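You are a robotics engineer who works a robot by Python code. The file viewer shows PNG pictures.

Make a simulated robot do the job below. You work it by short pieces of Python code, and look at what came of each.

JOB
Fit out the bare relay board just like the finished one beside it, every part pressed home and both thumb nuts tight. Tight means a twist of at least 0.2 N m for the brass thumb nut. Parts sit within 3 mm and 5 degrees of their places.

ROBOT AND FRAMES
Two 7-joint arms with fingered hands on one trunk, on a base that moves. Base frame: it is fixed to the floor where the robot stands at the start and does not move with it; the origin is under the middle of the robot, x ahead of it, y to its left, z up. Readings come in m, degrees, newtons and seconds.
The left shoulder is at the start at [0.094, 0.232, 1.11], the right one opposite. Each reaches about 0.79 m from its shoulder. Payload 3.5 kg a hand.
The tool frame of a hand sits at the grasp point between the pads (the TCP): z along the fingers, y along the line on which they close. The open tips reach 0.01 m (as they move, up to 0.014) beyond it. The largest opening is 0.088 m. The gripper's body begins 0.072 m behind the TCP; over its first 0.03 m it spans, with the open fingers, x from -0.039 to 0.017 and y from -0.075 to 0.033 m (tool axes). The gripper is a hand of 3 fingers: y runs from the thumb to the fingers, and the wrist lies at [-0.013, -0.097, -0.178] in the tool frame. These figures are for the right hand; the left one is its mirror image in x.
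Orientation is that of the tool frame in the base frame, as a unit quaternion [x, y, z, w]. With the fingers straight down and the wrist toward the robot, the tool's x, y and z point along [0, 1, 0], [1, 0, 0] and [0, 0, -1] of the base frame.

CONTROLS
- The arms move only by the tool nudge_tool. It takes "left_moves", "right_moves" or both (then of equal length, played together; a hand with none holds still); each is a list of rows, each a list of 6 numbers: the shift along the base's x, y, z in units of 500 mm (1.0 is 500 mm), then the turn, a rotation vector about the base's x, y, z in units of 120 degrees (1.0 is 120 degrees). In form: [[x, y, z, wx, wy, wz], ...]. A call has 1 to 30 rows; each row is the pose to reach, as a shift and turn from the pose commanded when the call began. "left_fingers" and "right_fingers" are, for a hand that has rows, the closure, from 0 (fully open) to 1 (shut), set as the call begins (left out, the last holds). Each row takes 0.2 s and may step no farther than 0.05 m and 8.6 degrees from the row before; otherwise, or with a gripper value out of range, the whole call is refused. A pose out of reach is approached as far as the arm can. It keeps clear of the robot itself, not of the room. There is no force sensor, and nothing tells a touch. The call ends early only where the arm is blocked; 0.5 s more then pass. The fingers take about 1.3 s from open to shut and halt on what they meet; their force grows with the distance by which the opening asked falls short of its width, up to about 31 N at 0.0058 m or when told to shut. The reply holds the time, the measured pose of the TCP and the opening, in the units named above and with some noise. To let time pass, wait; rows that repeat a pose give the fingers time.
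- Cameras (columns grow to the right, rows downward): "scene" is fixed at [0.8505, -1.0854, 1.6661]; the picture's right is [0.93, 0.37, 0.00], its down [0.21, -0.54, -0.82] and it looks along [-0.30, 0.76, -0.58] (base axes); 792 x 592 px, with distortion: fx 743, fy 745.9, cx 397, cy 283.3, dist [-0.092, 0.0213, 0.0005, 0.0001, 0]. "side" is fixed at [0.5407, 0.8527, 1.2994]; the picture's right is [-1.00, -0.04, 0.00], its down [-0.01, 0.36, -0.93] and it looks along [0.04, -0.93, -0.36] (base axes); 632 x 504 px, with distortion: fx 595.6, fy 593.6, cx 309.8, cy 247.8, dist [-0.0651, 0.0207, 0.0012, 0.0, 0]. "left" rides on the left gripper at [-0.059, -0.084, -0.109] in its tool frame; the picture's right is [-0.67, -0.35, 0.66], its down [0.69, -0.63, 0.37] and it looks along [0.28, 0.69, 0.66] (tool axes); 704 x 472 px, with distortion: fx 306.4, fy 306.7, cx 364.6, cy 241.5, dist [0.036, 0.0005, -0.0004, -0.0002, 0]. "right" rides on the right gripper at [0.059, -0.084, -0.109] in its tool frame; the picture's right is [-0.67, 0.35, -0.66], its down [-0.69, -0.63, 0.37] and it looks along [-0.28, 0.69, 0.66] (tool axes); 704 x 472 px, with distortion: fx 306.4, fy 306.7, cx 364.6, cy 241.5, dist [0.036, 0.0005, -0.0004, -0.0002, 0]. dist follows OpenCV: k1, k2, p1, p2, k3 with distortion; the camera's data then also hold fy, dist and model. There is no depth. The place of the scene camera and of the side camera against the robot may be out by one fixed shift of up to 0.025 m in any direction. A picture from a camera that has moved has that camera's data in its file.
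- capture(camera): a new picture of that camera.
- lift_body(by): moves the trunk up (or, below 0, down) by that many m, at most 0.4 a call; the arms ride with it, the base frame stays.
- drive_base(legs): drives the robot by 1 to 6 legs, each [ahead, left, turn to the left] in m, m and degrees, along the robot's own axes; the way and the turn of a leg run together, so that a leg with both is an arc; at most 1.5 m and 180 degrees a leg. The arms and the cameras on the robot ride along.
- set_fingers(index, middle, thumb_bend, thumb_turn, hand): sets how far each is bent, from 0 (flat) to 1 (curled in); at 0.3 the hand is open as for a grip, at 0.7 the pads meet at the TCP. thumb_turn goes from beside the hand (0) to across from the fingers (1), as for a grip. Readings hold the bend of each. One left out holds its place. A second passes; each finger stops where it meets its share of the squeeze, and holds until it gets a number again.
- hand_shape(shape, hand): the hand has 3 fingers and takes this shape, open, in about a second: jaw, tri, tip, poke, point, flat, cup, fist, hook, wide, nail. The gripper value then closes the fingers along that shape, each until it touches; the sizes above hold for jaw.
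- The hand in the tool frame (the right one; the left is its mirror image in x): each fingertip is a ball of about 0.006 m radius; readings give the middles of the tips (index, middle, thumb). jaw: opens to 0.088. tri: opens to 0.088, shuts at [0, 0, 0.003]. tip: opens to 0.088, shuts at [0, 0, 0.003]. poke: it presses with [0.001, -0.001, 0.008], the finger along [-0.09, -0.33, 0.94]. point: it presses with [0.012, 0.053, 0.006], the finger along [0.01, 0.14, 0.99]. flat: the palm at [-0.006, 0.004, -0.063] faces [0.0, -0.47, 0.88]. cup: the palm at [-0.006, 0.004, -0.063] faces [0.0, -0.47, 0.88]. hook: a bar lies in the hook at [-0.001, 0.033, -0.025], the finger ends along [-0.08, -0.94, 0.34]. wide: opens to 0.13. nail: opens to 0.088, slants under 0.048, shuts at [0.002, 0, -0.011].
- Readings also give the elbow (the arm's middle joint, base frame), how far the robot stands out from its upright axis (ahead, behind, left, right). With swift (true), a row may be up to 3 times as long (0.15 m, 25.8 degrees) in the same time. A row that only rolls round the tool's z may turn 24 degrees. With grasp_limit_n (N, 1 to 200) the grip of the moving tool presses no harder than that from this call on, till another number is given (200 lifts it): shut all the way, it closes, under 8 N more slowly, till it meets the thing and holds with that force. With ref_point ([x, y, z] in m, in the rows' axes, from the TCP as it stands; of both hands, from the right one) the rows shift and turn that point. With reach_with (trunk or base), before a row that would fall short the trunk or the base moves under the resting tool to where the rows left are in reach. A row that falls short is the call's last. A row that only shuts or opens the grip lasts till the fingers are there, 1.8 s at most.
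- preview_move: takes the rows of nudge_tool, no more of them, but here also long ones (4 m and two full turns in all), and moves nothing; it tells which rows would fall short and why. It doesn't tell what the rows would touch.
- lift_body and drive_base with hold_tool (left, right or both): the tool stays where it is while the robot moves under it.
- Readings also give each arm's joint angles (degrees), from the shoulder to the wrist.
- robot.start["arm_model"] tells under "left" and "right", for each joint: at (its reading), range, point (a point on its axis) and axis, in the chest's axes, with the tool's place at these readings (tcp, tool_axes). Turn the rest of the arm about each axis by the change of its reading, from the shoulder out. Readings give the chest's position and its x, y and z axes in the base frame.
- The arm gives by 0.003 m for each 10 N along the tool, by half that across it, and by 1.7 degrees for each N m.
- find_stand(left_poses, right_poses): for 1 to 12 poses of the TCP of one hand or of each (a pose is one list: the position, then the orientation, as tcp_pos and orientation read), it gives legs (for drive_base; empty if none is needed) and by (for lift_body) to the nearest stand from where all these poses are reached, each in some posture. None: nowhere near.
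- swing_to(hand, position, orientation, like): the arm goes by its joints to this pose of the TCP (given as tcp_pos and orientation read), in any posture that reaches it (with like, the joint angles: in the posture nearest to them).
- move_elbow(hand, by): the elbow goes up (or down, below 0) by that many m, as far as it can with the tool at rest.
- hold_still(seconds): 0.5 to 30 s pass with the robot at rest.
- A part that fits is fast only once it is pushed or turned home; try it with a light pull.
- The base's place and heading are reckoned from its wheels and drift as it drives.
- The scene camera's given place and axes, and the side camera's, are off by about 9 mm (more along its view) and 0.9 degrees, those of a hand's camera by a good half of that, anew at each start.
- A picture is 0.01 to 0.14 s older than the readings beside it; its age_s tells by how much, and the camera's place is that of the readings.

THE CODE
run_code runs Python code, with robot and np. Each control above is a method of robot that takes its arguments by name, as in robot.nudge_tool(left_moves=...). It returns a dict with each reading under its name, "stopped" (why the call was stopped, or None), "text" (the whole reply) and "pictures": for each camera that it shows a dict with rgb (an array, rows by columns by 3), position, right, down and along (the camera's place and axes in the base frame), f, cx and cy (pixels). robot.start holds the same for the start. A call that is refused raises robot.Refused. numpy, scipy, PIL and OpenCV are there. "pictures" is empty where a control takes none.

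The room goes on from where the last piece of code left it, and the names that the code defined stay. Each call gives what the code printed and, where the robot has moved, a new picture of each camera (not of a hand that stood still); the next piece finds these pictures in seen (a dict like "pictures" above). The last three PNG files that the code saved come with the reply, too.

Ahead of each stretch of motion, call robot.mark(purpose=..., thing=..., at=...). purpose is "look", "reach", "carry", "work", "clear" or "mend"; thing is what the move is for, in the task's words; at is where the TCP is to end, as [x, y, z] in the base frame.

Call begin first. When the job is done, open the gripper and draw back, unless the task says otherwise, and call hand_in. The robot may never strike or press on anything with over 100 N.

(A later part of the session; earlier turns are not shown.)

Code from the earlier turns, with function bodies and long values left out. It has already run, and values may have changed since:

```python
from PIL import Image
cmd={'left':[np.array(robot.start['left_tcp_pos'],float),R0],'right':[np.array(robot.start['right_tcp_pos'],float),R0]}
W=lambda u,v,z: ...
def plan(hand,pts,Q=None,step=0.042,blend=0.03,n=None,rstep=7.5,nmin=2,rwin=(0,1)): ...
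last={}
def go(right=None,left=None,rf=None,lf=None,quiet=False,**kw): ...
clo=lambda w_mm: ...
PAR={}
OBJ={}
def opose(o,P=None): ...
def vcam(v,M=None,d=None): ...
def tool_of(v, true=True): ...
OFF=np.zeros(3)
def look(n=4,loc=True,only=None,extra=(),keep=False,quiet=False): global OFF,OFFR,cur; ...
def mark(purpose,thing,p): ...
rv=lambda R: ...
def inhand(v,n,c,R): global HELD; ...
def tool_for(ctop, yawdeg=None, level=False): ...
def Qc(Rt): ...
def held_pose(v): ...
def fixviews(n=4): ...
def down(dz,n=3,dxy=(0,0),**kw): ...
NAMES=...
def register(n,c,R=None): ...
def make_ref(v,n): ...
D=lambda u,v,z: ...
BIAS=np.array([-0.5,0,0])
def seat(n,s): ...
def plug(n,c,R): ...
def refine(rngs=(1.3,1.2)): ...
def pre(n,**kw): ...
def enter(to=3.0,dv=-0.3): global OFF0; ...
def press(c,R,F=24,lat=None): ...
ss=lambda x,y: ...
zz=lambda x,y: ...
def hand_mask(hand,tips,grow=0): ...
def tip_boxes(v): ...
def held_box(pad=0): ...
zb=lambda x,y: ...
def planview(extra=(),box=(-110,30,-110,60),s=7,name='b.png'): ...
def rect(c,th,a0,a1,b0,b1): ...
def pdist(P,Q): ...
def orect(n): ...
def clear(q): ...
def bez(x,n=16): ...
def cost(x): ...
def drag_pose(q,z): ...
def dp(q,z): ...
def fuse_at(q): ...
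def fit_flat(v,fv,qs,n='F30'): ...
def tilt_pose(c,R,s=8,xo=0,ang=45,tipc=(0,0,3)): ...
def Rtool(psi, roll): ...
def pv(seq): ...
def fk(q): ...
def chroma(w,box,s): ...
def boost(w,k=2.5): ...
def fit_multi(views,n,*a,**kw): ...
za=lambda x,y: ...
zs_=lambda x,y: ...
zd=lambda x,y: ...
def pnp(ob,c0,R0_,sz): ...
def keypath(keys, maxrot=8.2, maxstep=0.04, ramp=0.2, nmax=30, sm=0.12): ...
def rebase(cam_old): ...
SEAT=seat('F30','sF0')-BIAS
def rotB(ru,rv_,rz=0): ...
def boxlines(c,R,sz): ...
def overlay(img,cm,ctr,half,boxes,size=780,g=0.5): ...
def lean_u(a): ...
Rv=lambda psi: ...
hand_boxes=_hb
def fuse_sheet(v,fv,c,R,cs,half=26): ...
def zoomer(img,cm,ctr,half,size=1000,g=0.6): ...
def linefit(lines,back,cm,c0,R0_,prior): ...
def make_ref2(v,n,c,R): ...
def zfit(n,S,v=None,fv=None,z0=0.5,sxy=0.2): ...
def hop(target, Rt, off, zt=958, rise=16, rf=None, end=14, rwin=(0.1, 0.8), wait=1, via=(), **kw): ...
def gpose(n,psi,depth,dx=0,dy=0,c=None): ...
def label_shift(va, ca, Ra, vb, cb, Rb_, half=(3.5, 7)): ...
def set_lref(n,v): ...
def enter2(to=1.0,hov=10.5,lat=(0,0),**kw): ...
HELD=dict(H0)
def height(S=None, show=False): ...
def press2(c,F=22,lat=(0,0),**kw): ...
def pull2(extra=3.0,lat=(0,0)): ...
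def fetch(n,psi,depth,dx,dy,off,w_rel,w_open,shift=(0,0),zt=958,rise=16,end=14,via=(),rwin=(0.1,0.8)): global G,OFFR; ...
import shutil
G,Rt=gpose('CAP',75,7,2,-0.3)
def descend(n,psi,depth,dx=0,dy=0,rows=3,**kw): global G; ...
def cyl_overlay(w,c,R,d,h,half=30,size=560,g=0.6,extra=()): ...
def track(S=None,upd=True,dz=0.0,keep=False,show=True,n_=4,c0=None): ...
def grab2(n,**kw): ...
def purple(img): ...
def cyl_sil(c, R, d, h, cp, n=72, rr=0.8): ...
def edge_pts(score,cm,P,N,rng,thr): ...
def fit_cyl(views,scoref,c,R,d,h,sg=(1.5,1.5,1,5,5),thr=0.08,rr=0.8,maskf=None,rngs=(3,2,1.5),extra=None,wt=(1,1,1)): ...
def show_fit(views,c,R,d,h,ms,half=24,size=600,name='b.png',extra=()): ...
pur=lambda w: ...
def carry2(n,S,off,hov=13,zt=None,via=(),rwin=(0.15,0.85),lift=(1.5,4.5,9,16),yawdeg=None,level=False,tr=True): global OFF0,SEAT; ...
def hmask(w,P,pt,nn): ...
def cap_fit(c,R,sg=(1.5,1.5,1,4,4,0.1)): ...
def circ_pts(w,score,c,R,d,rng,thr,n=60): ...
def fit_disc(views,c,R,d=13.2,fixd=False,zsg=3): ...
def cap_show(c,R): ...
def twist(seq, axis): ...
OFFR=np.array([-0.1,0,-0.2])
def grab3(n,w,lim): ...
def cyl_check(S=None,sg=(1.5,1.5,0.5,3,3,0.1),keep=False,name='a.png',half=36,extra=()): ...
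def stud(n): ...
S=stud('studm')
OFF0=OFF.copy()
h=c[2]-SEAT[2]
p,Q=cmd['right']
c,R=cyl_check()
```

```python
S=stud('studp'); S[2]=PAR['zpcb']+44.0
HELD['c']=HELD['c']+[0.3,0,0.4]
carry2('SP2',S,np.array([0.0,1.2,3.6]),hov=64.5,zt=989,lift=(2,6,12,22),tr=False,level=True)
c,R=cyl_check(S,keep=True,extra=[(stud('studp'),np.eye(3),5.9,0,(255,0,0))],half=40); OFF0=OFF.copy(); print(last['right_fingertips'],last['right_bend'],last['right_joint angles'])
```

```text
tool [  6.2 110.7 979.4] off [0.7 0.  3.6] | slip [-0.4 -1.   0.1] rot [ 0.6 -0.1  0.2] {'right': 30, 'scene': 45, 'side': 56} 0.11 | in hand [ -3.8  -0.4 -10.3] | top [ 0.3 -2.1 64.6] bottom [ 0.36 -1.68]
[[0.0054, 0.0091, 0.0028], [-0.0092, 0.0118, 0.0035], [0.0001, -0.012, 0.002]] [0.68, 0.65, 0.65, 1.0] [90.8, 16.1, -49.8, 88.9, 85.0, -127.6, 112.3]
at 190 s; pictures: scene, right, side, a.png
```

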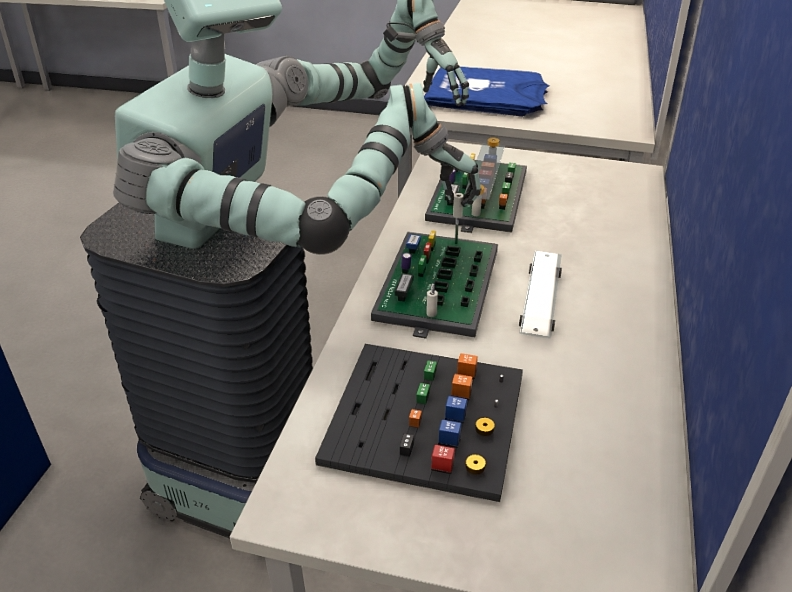

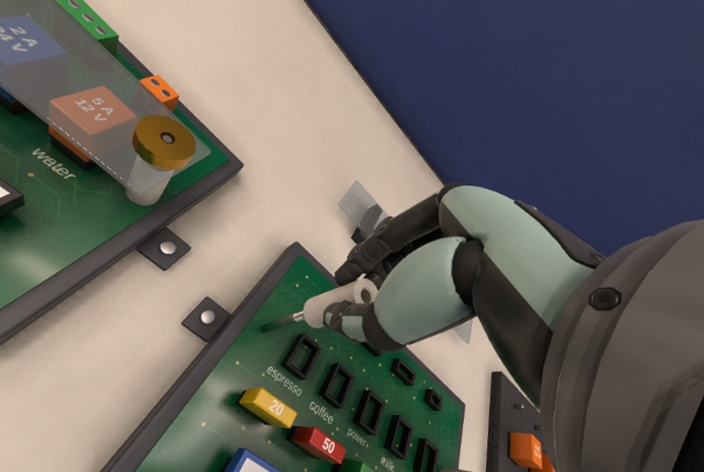

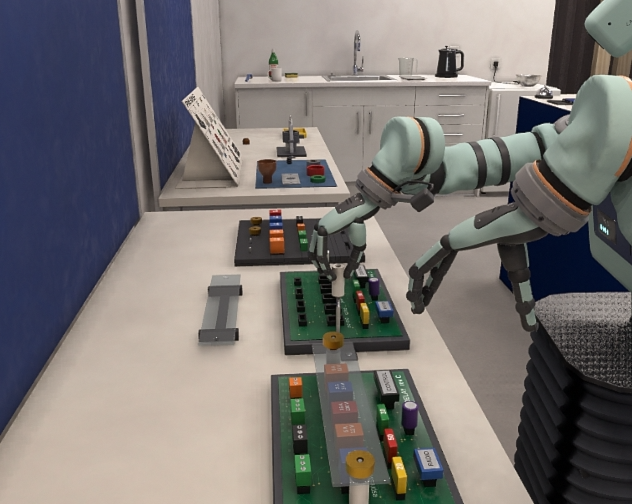

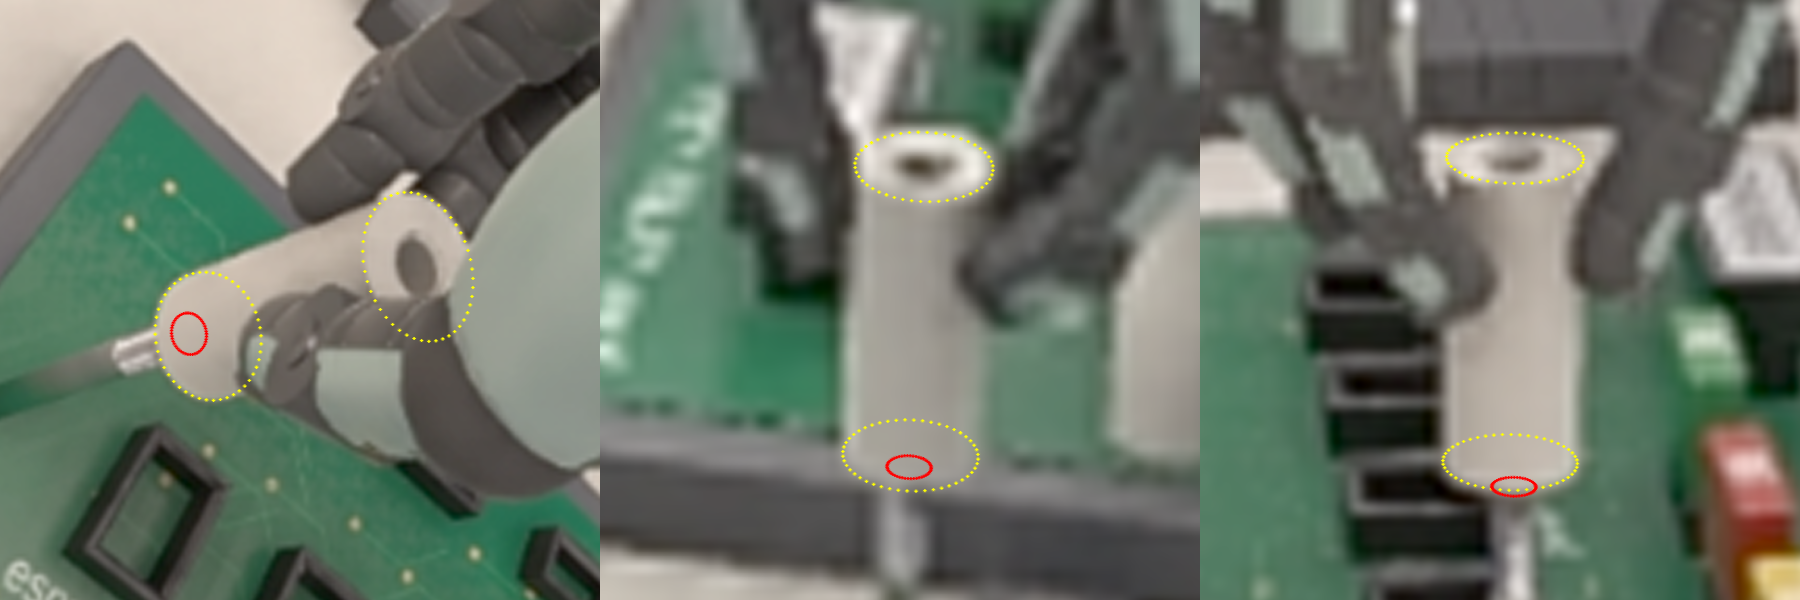

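```python
mark('carry',NAMES['SP2'],tool_for(SEAT)[0])
p,Q=cmd['right']; go(right=[(p+D(-0.5,1.6,-z),Q) for z in(0.8,3,6.5,10.5)],quiet=True)
c,R=cyl_check(S,half=40,name='b.png',extra=[(stud('studp'),np.eye(3),5.9,0,(255,0,0))])
h=c[2]-SEAT[2]
if h<55.3 and OFF[2]-OFF0[2]<0.6:
    OFF0=OFF.copy(); e=-((c+(c-R[:,2]*44))/2-SEAT)[:2]-[0.3,0]
    p,Q=cmd['right']; go(right=[(p+D(e[0],e[1],-z),Q) for z in(4,13,25,37,46,h-2.5,h+0.8,h+3.5)],quiet=True)
    HELD['c']=HELD['c']+[0,0,-1.5]
    c,R=cyl_check(S,half=40,sg=(1,1,1.5,2,2,0.1),extra=[(stud('studp'),np.eye(3),5.9,0,(255,0,0))]); print('push',(OFF[2]-OFF0[2])/0.3)
```

```text
tool [  5.2 112.6 967.9] off [0.2 0.3 2.6] | slip [-0.9 -0.1 -0.4] rot [ 0.5 -1.3  0.2] {'right': 30, 'scene': 43, 'side': 58} 0.1 | in hand [-3.9 -1.4 -9.9] | top [-1.7 -0.3 52.7] bottom [-0.69  0.1 ]
  tool [  5.8 113.2 913.5] off [-0.1  0.8  4.3] | slip [ 0.7 -0.1  0.4] rot [-0.8 -0.6  0.2] {'right': 29, 'scene': 41, 'side': 49} 0.09 | in hand [ -4.   -0.7 -11.8] | top [-0.5  0.2  0.1] bottom [-0.01 -0.44]
push 5.745974910139466
at 194 s; pictures: scene, right, side, b.png, a.png
```

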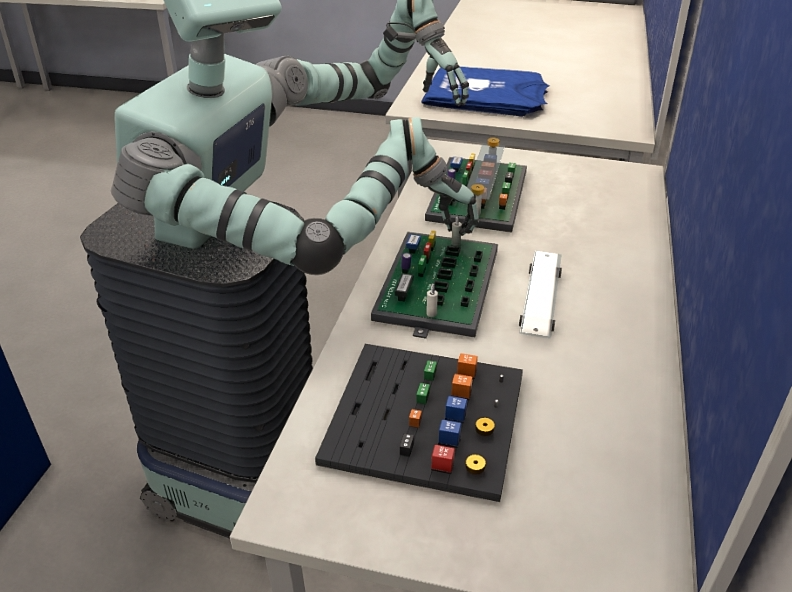

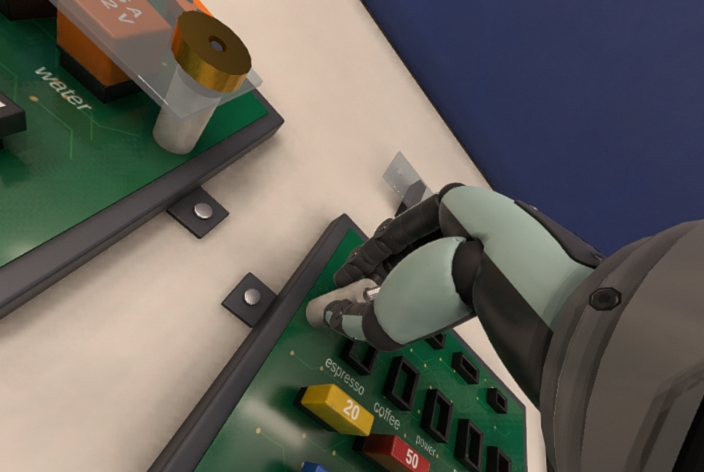

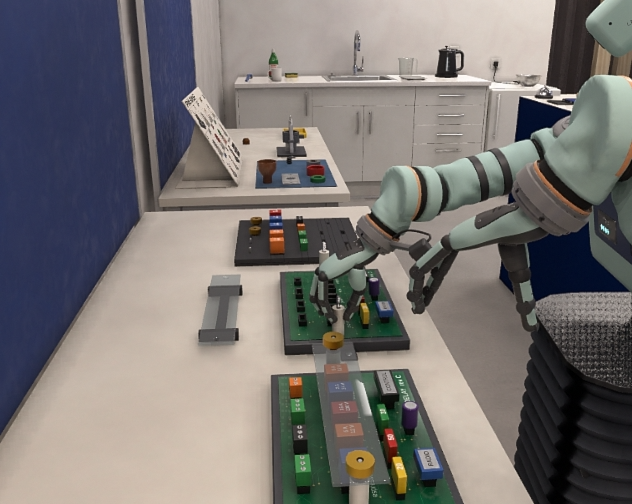

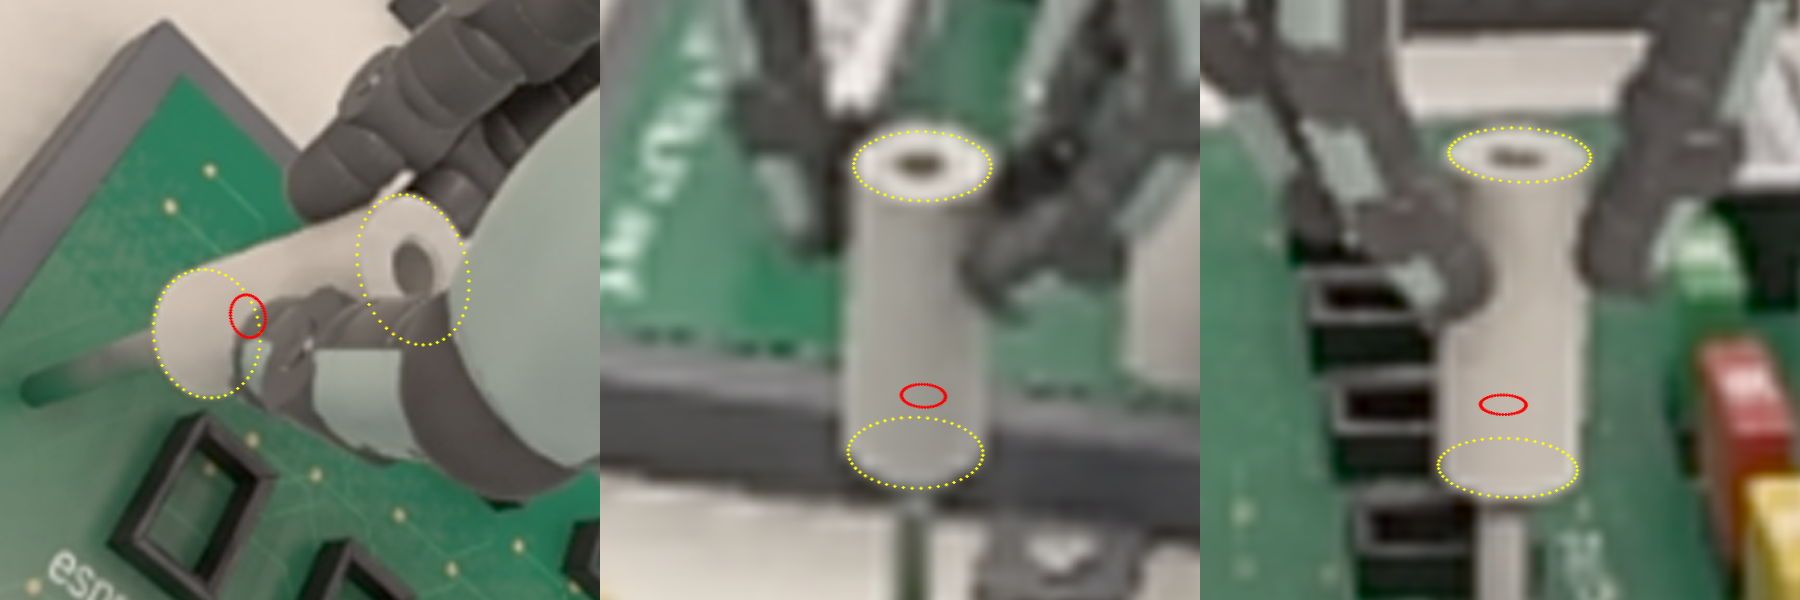

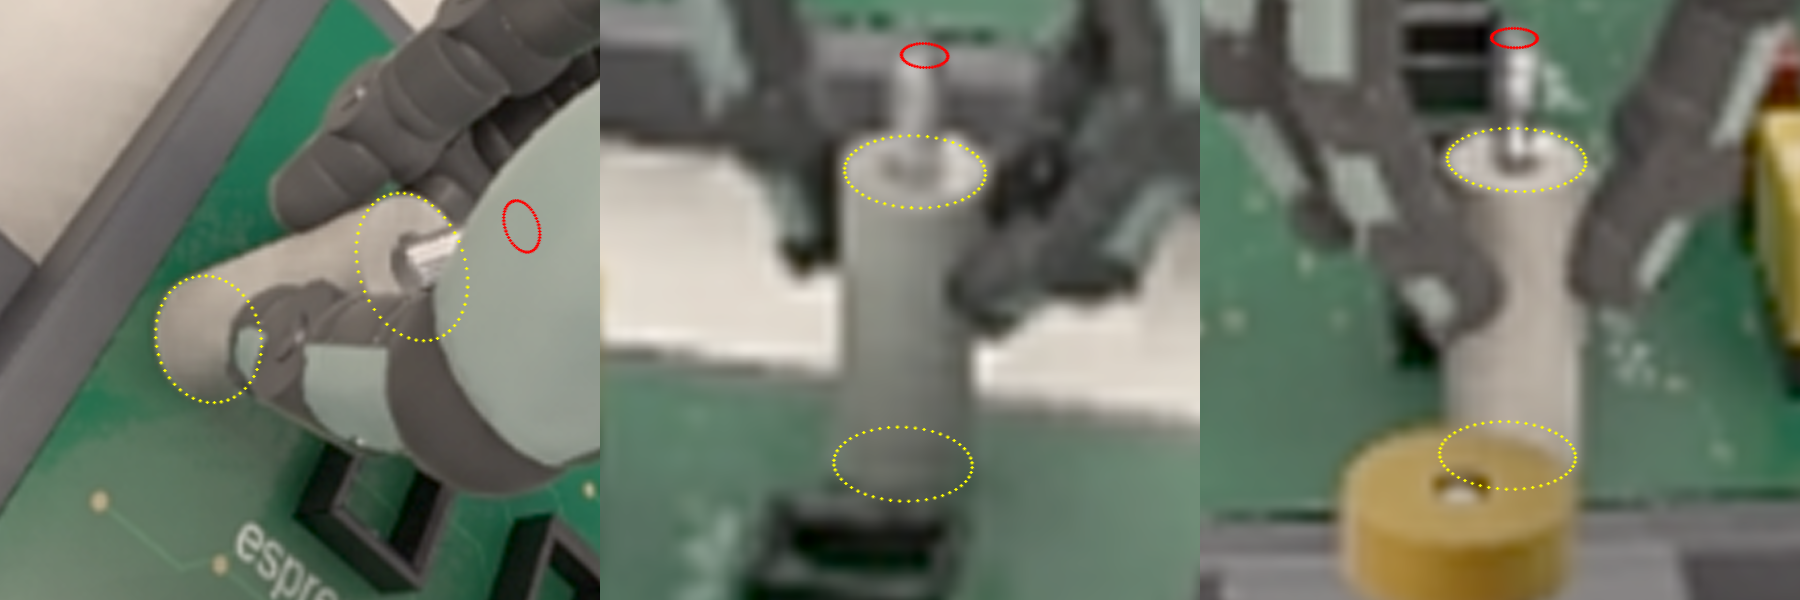

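```python
register('SP2',c)
OFFT=np.array([0.3,1.5,3.2])
v=fetch('Ro1',0,7,1.8,0,OFFT,26,37,zt=975,rise=40,end=14)
descend('Ro1',0,7,1.8,0); make_ref(cur,'Ro1')
c,R=grab2('Ro1',grasp_limit_n=24)
```

```text
look (610, 0.17) tool [  89.3 -240.5  916.1] vis-nom [-0.5 -0.8 -0.3] off [0.7 1.5 3.3] [-0.02  0.18  0.16] tcp-reading [-1.1  0.2  0.1]
   Ro1 [  89.1 -242.1  905.9] [27.5 20.6 27. ] 0.5 miss [-0.8 -0.1 -1. ] off [-0.1  1.7  3. ] [ 0.1  0.3 -0.1]
  tool [  89.2 -240.2  901.4] off [0.1 1.7 3.4] [ 0.1  0.3 -0.1] | print [1.  0.2] 0.96 rot [-0.   0.   0.5] | to seat [1.  0.2 0. ]
  in hand [-1.7  0.8 -4.5] w 0.0245 [[0.0058, 0.0169, 0.0028], [-0.0095, 0.0187, 0.003], [-0.0002, -0.017, 0.0019]]
at 201 s; pictures: scene, right, side, a.png
```

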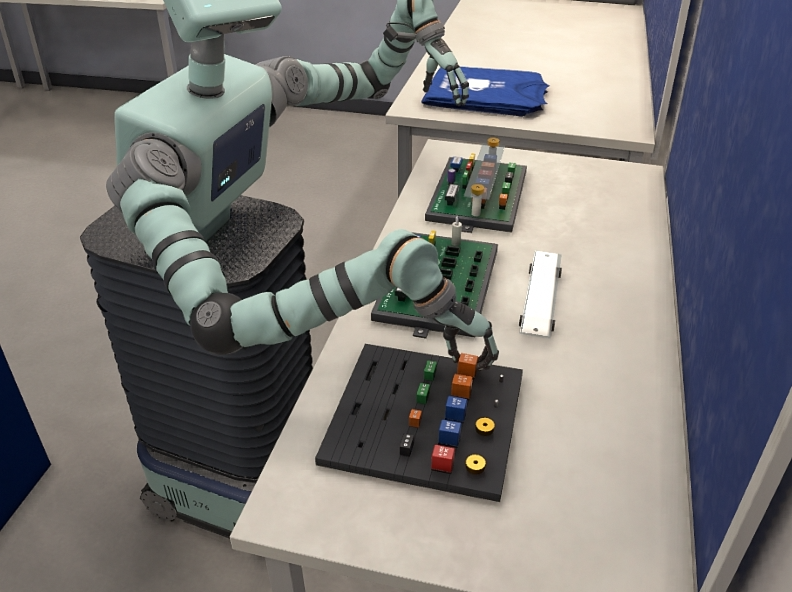

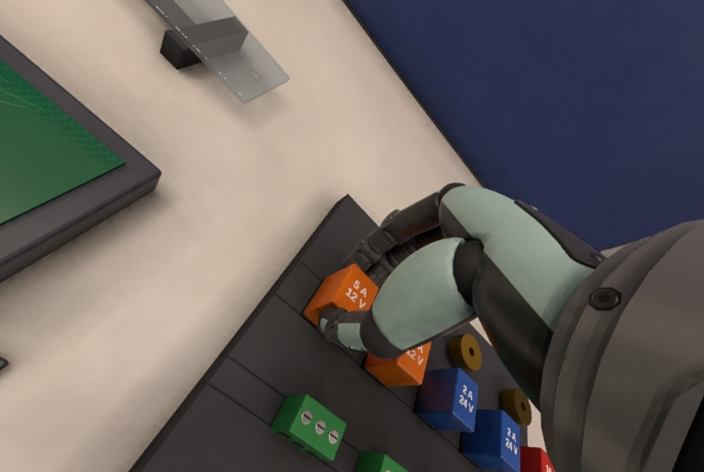

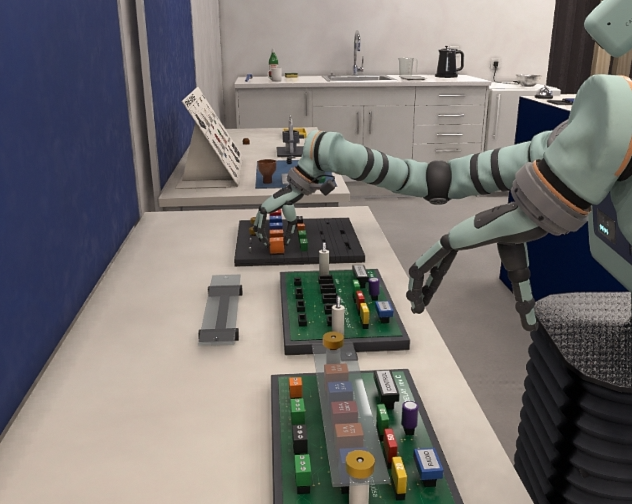

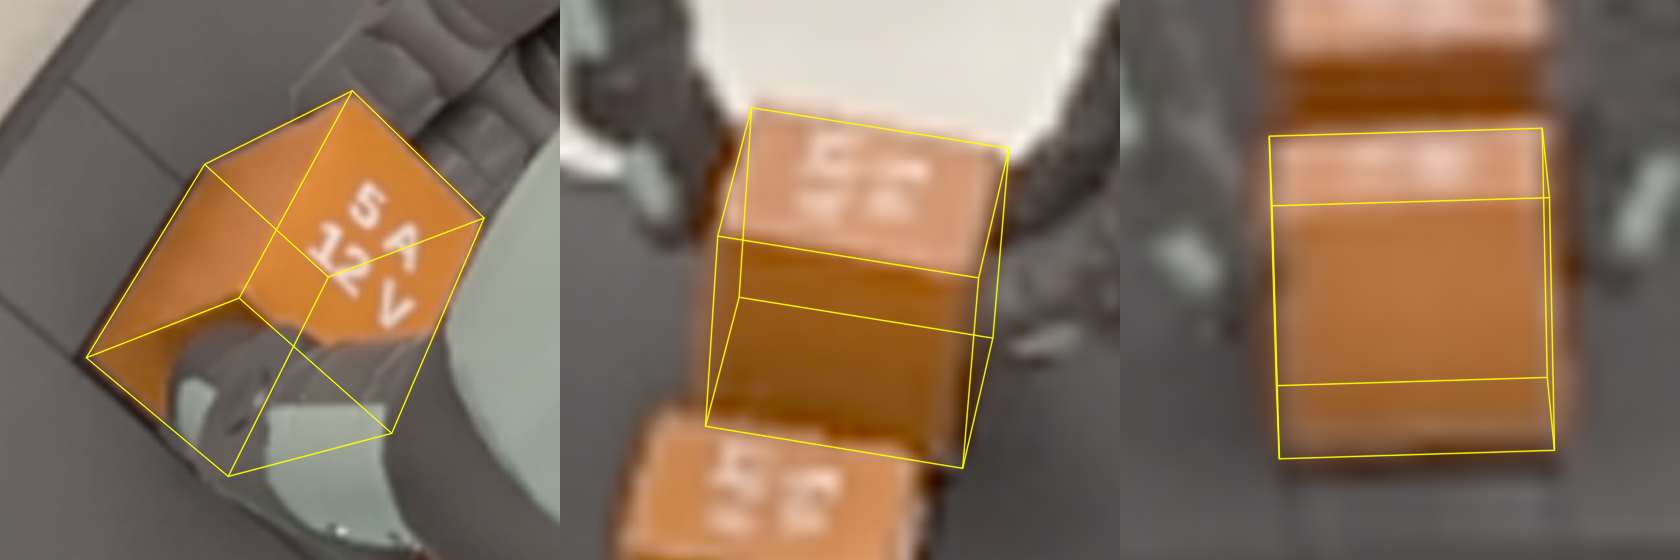

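```python
def track2(S,keep=False,dz=0,sg=(0.3,0.3,0.4,2,2,2)):
    n=HELD['n']; c,R=track(None,keep=keep,show=False,dz=dz); v=cur; fv=fixviews(6)
    c2,R2,cnt,e=fit_multi([v]+fv,n,c,R,hb=hand_boxes(v),sg=sg,rngs=(2,1.5,1.2))
    q=HELD['q']; inhand(v,n,c2,R2); HELD['q']=q
    print('   edges',np.round(c2-c,1),'rot',np.round(rv(R2),1),cnt,e,'| to seat',np.round(c2-S,1),'tip',np.round(plug(n,c2,R2)[:2]-S[:2],2))
    sz=opose(OBJ[n])[2]; Image.fromarray(np.hstack([overlay(w['rgb'],vcam(w),c2-[0,0,14],32,[(c2,R2,sz,(255,255,0))],size=560,g=0.6)[1] for w in [v]+fv])).save('a.png')
    return c2,R2
OFFB=np.array([0.1,1.2,3.3])
S=seat('Ro1','sR0')-BIAS*0.5
carry2('Ro1',S,OFFB,tr=False); c,R=track2(S,keep=True); OFF0=OFF.copy()
```

```text
tool [  5.1 -79.6 928.4] off [0.2 1.1 3.3] [-0.2 -0.   0. ] | print [-0.9  0.5] 0.92 rot [-0.4 -0.5  0.3] 
   edges [ 0.   0.1 -0.3] rot [ 0.8 -0.8  0.6] {'right': 101, 'scene': 32, 'side': 45} 0.1 | to seat [-0.8  0.5 12.7] tip [-0.24  1.04]
at 205 s; pictures: scene, right, side, a.png
```

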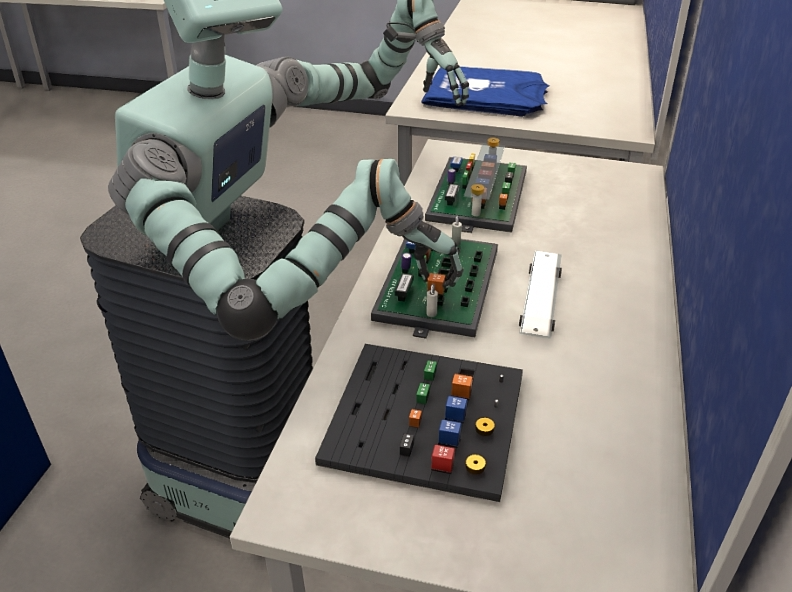

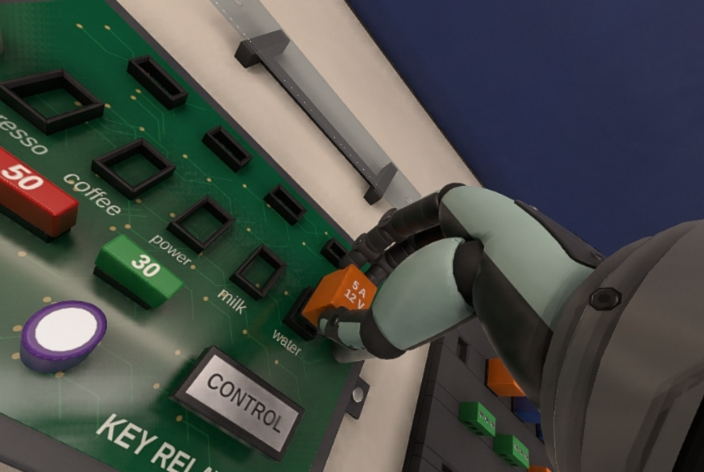

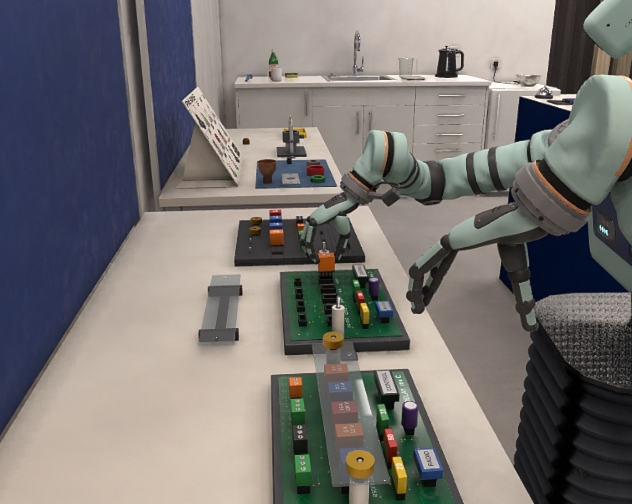

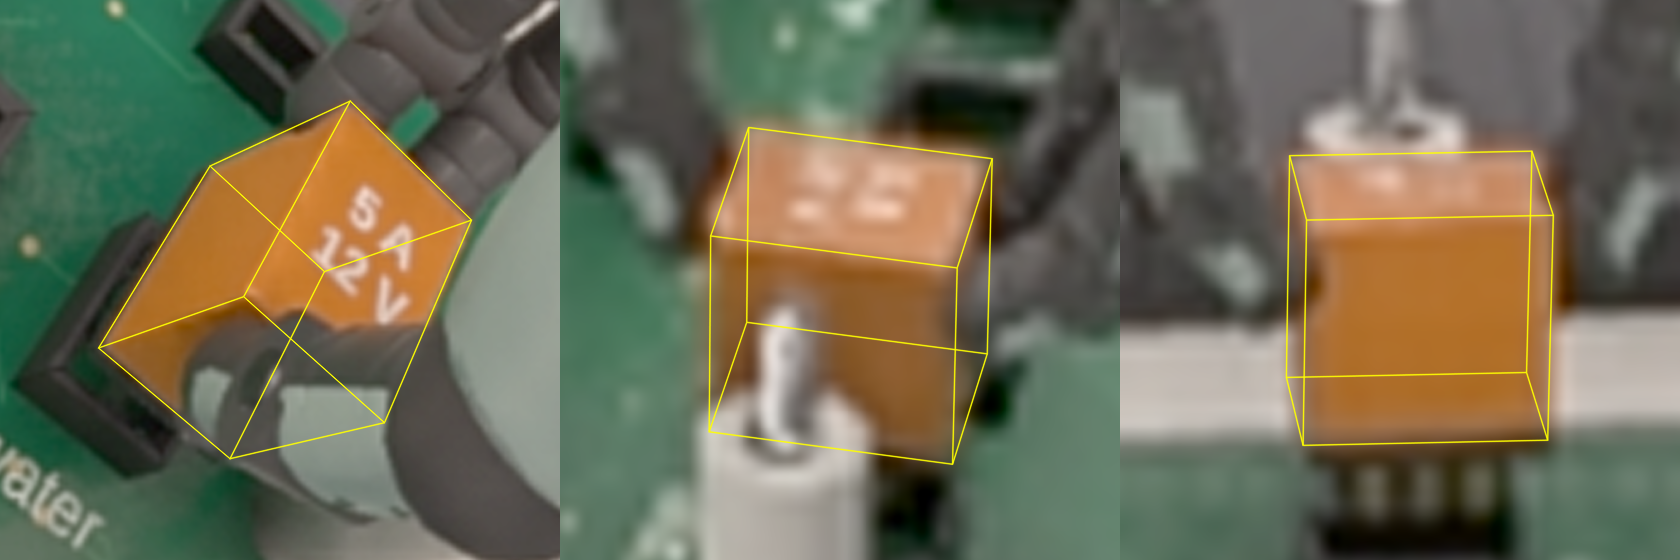

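```python
def enter3(to=1.0,hov=10.0,lat=(0,0),**kw):
    S=SEAT; n=HELD['n']; mark('work',NAMES[n],tool_for(S)[0])
    t,Rt=tool_for(S,level=True); g=t-OFF0
    ps=plan('right',[W(*(g+[0,0,hov]))],Qc(Rt),n=2); Q=ps[-1][1]
    ps+=[(W(*(g+[lat[0]*f,lat[1]*f,z])),Q) for z,f in zip(np.linspace(hov,to,5)[1:],(0,0.3,0.7,1))]
    go(right=ps,quiet=True,**kw)
    c,R=track2(S,dz=0.7,sg=(0.5,0.5,0.6,2,2,2)); print('  push ~%.0f N'%((OFF[2]-OFF0[2])/0.3)); return c,R
c,R=enter3(lat=(0,-0.3)); c_,R_=c.copy(),R.copy(); H=dict(HELD); height(); HELD=H
```

```text
tool [  6.5 -79.8 919.9] off [0.9 1.7 6.5] [-0.1 -0.1  0.1] | print [0.3 0.1] 0.93 rot [ 0.1 -0.1  0.2] 
   edges [-0.2  0.2 -0.1] rot [-1.3  0.1 -0.3] {'right': 95, 'scene': 29, 'side': 45} 0.08 | to seat [0.8 0.6 4.8] tip [ 0.67 -0.27]
  push ~11 N
  tool [  6.5 -79.8 919.9] off [0.9 1.7 6.5] [-0.1 -0.2  0.1] | print [ 0.2 -0.2] 0.93 rot [-1.3  0.1 -0.3] 
   along sight -> to seat [0.5 0.7 5.4] push 11 N in hand [-0.7 -0.1 -5.4]
at 206 s; pictures: scene, right, side, a.png
```

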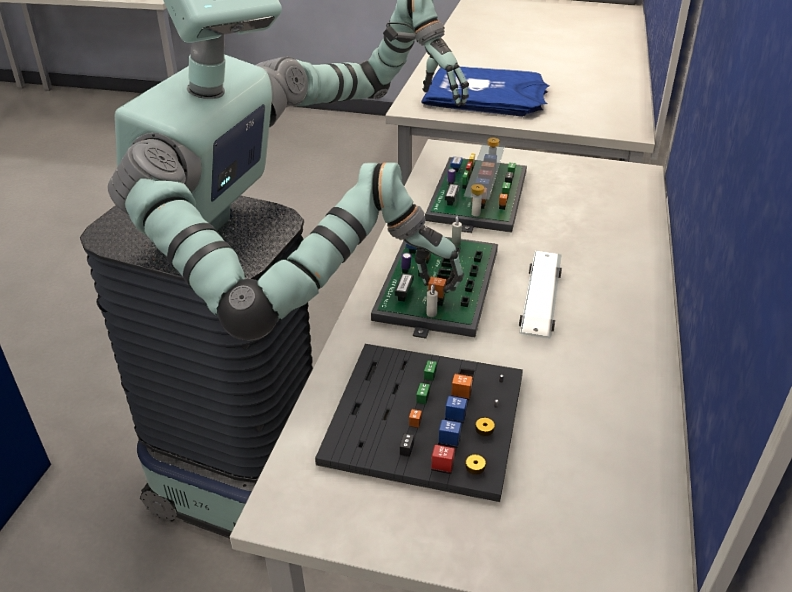

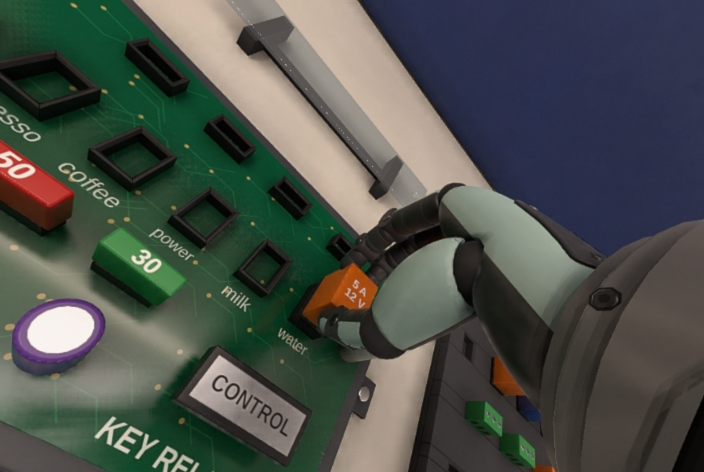

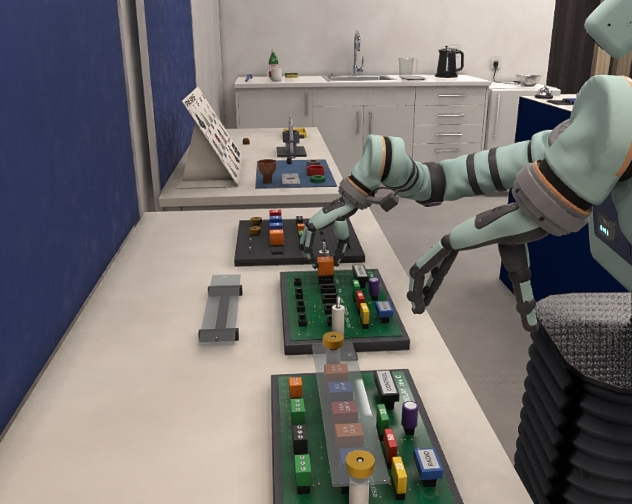

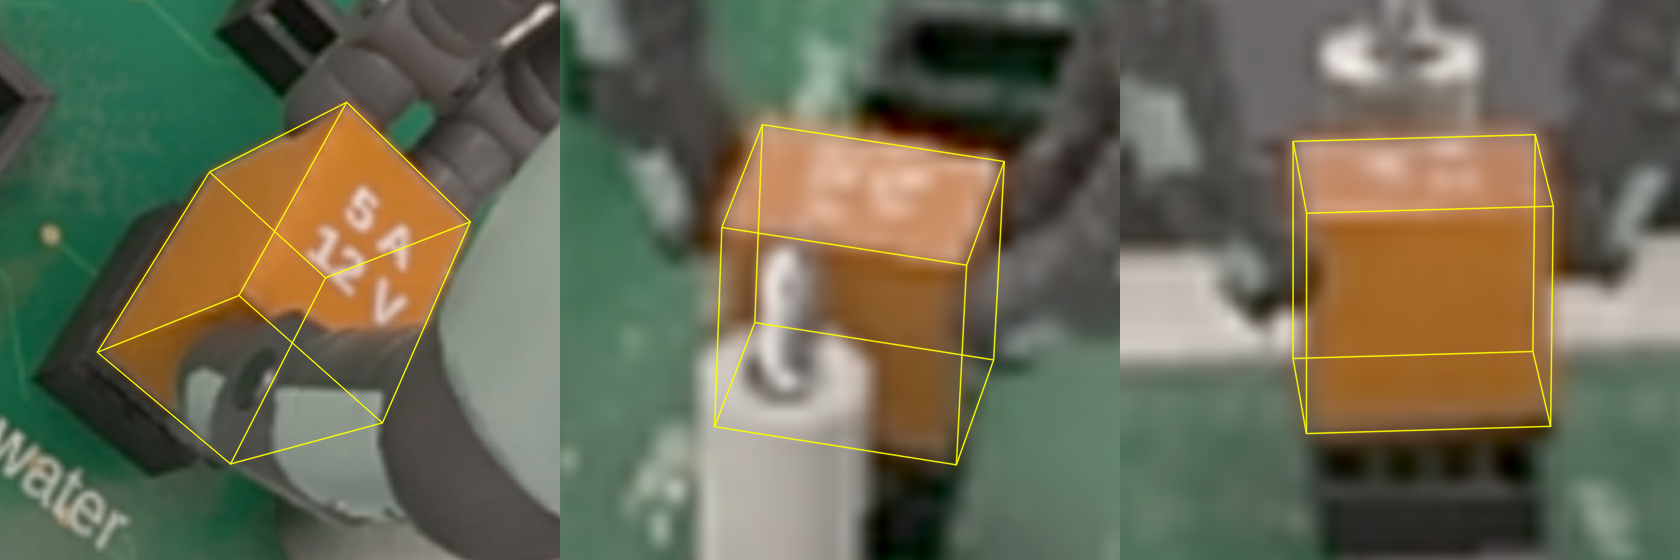

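```python
def press3(c,R,F=24,bias=(-0.2,-0.3),**kw):
    n=HELD['n']; f0=(OFF[2]-OFF0[2])/0.3; dz=(c[2]-SEAT[2])+(F-f0)*0.36
    lat=np.clip((SEAT-c)[:2]*0.8,-1.2,1.2)+bias; p,Q=cmd['right']; k=max(3,int(np.ceil(dz/2.4)))
    go(right=[(p+D(*(lat*min(1,0.6+0.2*i)),-dz*(i+0.6)/(k-0.4)),Q) for i in range(k)],quiet=True,**kw)
    c,R=track2(SEAT,dz=0.8,sg=(0.5,0.5,0.8,2,2,2)); print('  lat',np.round(lat,1),'push ~%.0f N'%((OFF[2]-OFF0[2])/0.3)); return c,R
def pull3(extra=3.0):
    z0=held_pose(cur)[0][2]; d=(OFF-OFF0)*[0.6,0.6,1]; down(-(d[2]+extra),3,dxy=d[:2],quiet=True)
    c,R=track2(SEAT,dz=-1.9,sg=(0.5,0.5,0.8,2,2,2)); print('  pull ~%.0f N, part rose %.1f'%(-(OFF[2]-OFF0[2])/0.3,c[2]-z0)); return c,R
c,R=press3(c_,R_)
if c[2]-SEAT[2]<1.0: c,R=pull3()
```

```text
tool [  5.6 -80.4 914.2] off [ 0.8  2.  10.4] [-0.1 -0.4  0.1] | print [ 0.2 -0.2] 0.93 rot [-1.3 -0.1 -0.4] 
   edges [-0.1  0.2 -0. ] rot [-0.4 -0.6 -0.6] {'right': 95, 'scene': 24, 'side': 45} 0.09 | to seat [-0.   0.1 -0.1] tip [ 0.43 -0.18]
  lat [-0.8 -0.8] push ~24 N
  tool [  5.8 -80.3 915.7] off [0.7 1.5 1.8] [-0.2 -0.1  0.1] | print [ 0.3 -0.5] 0.92 rot [-0.5 -0.3 -0.6] 
   edges [-0.5  0.4  0.3] rot [-0.3 -1.  -0.5] {'right': 99, 'scene': 25, 'side': 45} 0.08 | to seat [ 0.   0.  -0.2] tip [ 0.75 -0.2 ]
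  pull ~5 N, part rose -0.1
at 208 s; pictures: scene, right, side, a.png
```

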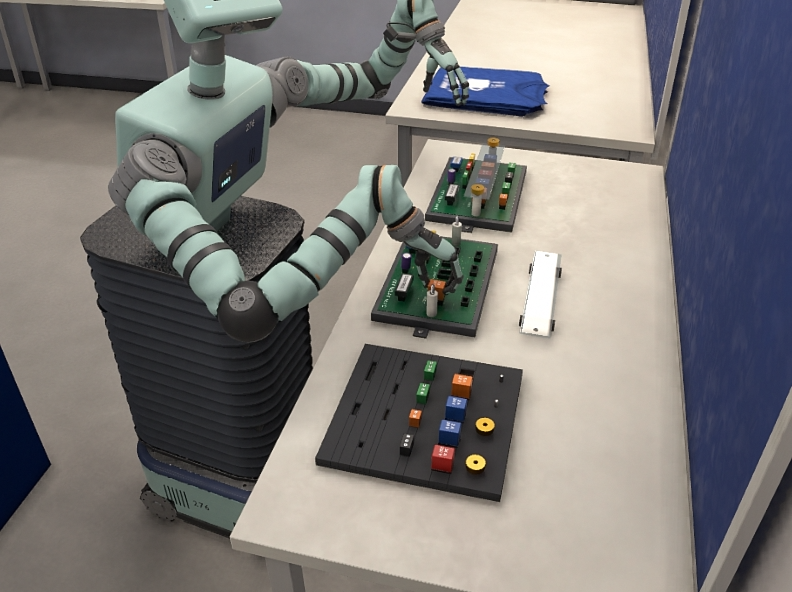

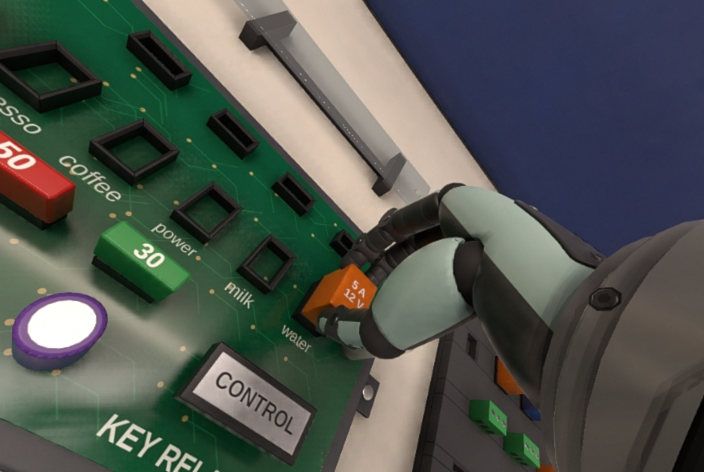

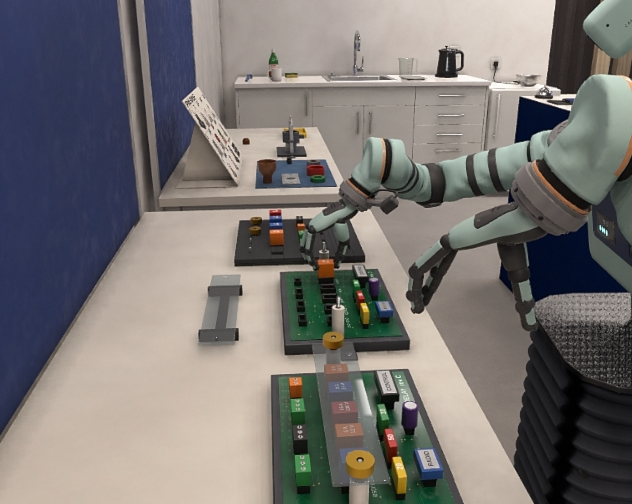

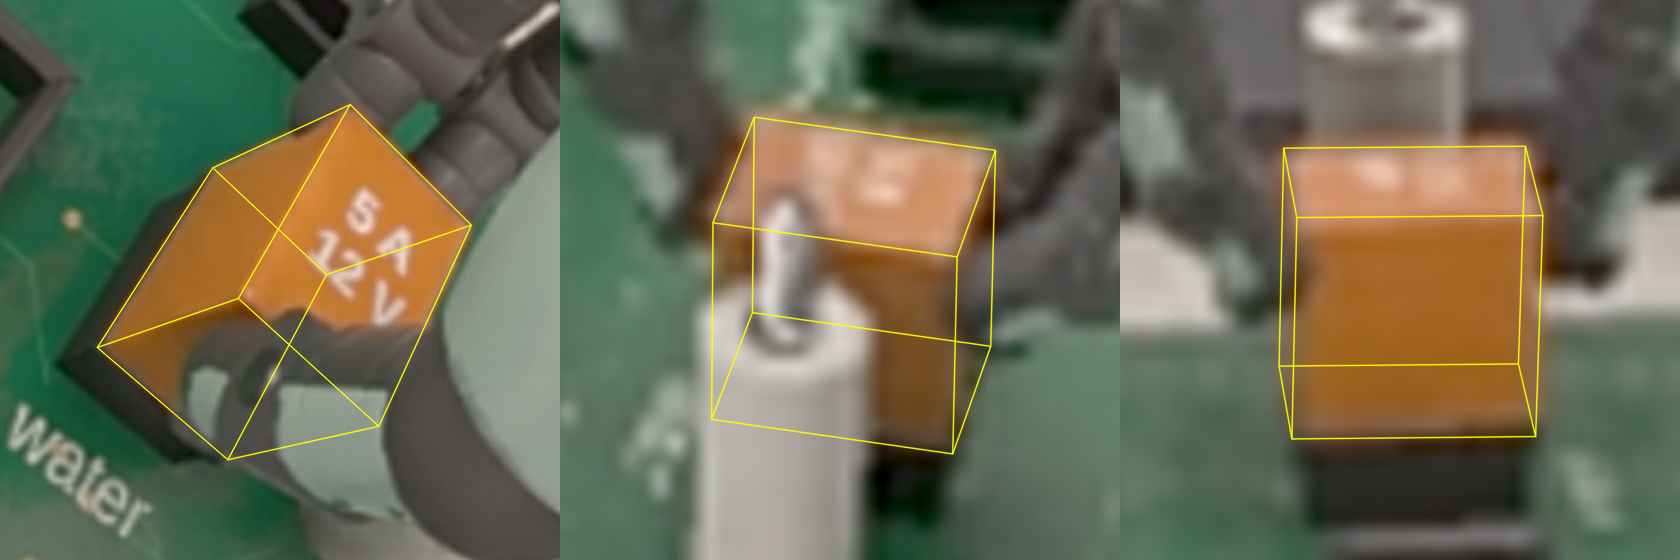

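```python
register('Ro1',c)
def pick(n,depth,w_rel,w_open,lim,dx=1.8,dy=0,psi=0,zt=972,rise=28,shift=(0,0),w=None):
    global G
    G,Rt=gpose(n,psi,depth,dx,dy); m=HELD['n']
    ps=hop(G,Rt,OFFT,zt=zt,rise=rise,end=15); Q=ps[-1][1]; g=G-OFFT; d=D(shift[0],shift[1],0)
    ps=ps[:-1]+[(W(*(g+[0,0,z])),Q) for z in(14,7.5,2.5,0)]
    mark('clear',NAMES[m],cur['t']+[0,0,rise]); go(right=[(p+d,Q_) for p,Q_ in ps[:3]],rf=clo(w_rel),quiet=True)
    mark('reach',NAMES[n],G); go(right=ps[3:],rf=clo(w_open),quiet=True)
    v=look(keep=True,quiet=True); refine((1.3,)); v['t'],v['Rt']=tool_of(v); G,Rt=gpose(n,psi,depth,dx,dy); set_lref(n,v); make_ref(v,n)
    e=v['t']-G; print('  ',n,np.round(opose(OBJ[n])[0],1),round(PAR[OBJ[n]['yaw']],1),'miss',np.round(e,1),'off',np.round(OFF,1),np.round(OFFR,1))
    assert np.abs(e).max()<2.5
    return grab2(n,grasp_limit_n=lim)
def bring(n,s,off=None,**kw):
    global OFF0
    assert HELD['q']>0.8
    S=seat(n,s)-BIAS*0.5; carry2(n,S,OFFB if off is None else off,tr=False,**kw); c,R=track2(S,keep=True); OFF0=OFF.copy(); return c,R
def fit_in(c,R,F=24,lat=(-0.3,-0.4),zmax=5.6,**kw):
    assert HELD['q']>0.75 and np.abs(rv(R)).max()<4 and np.abs((c-SEAT)[:2]).max()<2.5
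    c,R=enter3(lat=lat)
    if c[2]-SEAT[2]>zmax or np.abs(rv(R)).max()>3: print('CAUGHT?'); return c,R
    c,R=press3(c,R,F,**kw)
    if c[2]-SEAT[2]>0.9: print('NOT HOME?'); return c,R
    return pull3()
c,R=pick('Ro2',7,36,37,24); shutil.copy('a.png','b.png')
c,R=bring('Ro2','sR3')
```

```text
Ro2 [  88.9 -290.6  906.1] 0.5 miss [ 0.1 -0.3 -0.2] off [0.1 1.  2.9] [-0.3 -0.2 -0.1]
  tool [  89.1 -289.   901.5] off [0.2 0.8 2.9] [-0.3 -0.1 -0.1] | print [-1.  -0.1] 0.93 rot [-0.  -0.   0.5] | to seat [-1.  -0.1  0. ]
  in hand [-1.7 -1.2 -4.6] w 0.0217 [[0.0055, 0.0159, 0.003], [-0.0092, 0.0172, 0.0026], [-0.0005, -0.0185, 0.0021]]
  tool [  6.2  36.9 928.6] off [-0.   1.3  3.3] [ 0.1 -0.1  0.1] | print [ 0.2 -1.3] 0.93 rot [0.4 0.  0.4] 
   edges [-0.1  0.3  0.1] rot [ 0.1 -1.   1.5] {'right': 102, 'scene': 41, 'side': 47} 0.11 | to seat [-0.  -0.9 13.1] tip [ 0.62 -0.84]
at 218 s; pictures: scene, right, side, b.png, a.png
```

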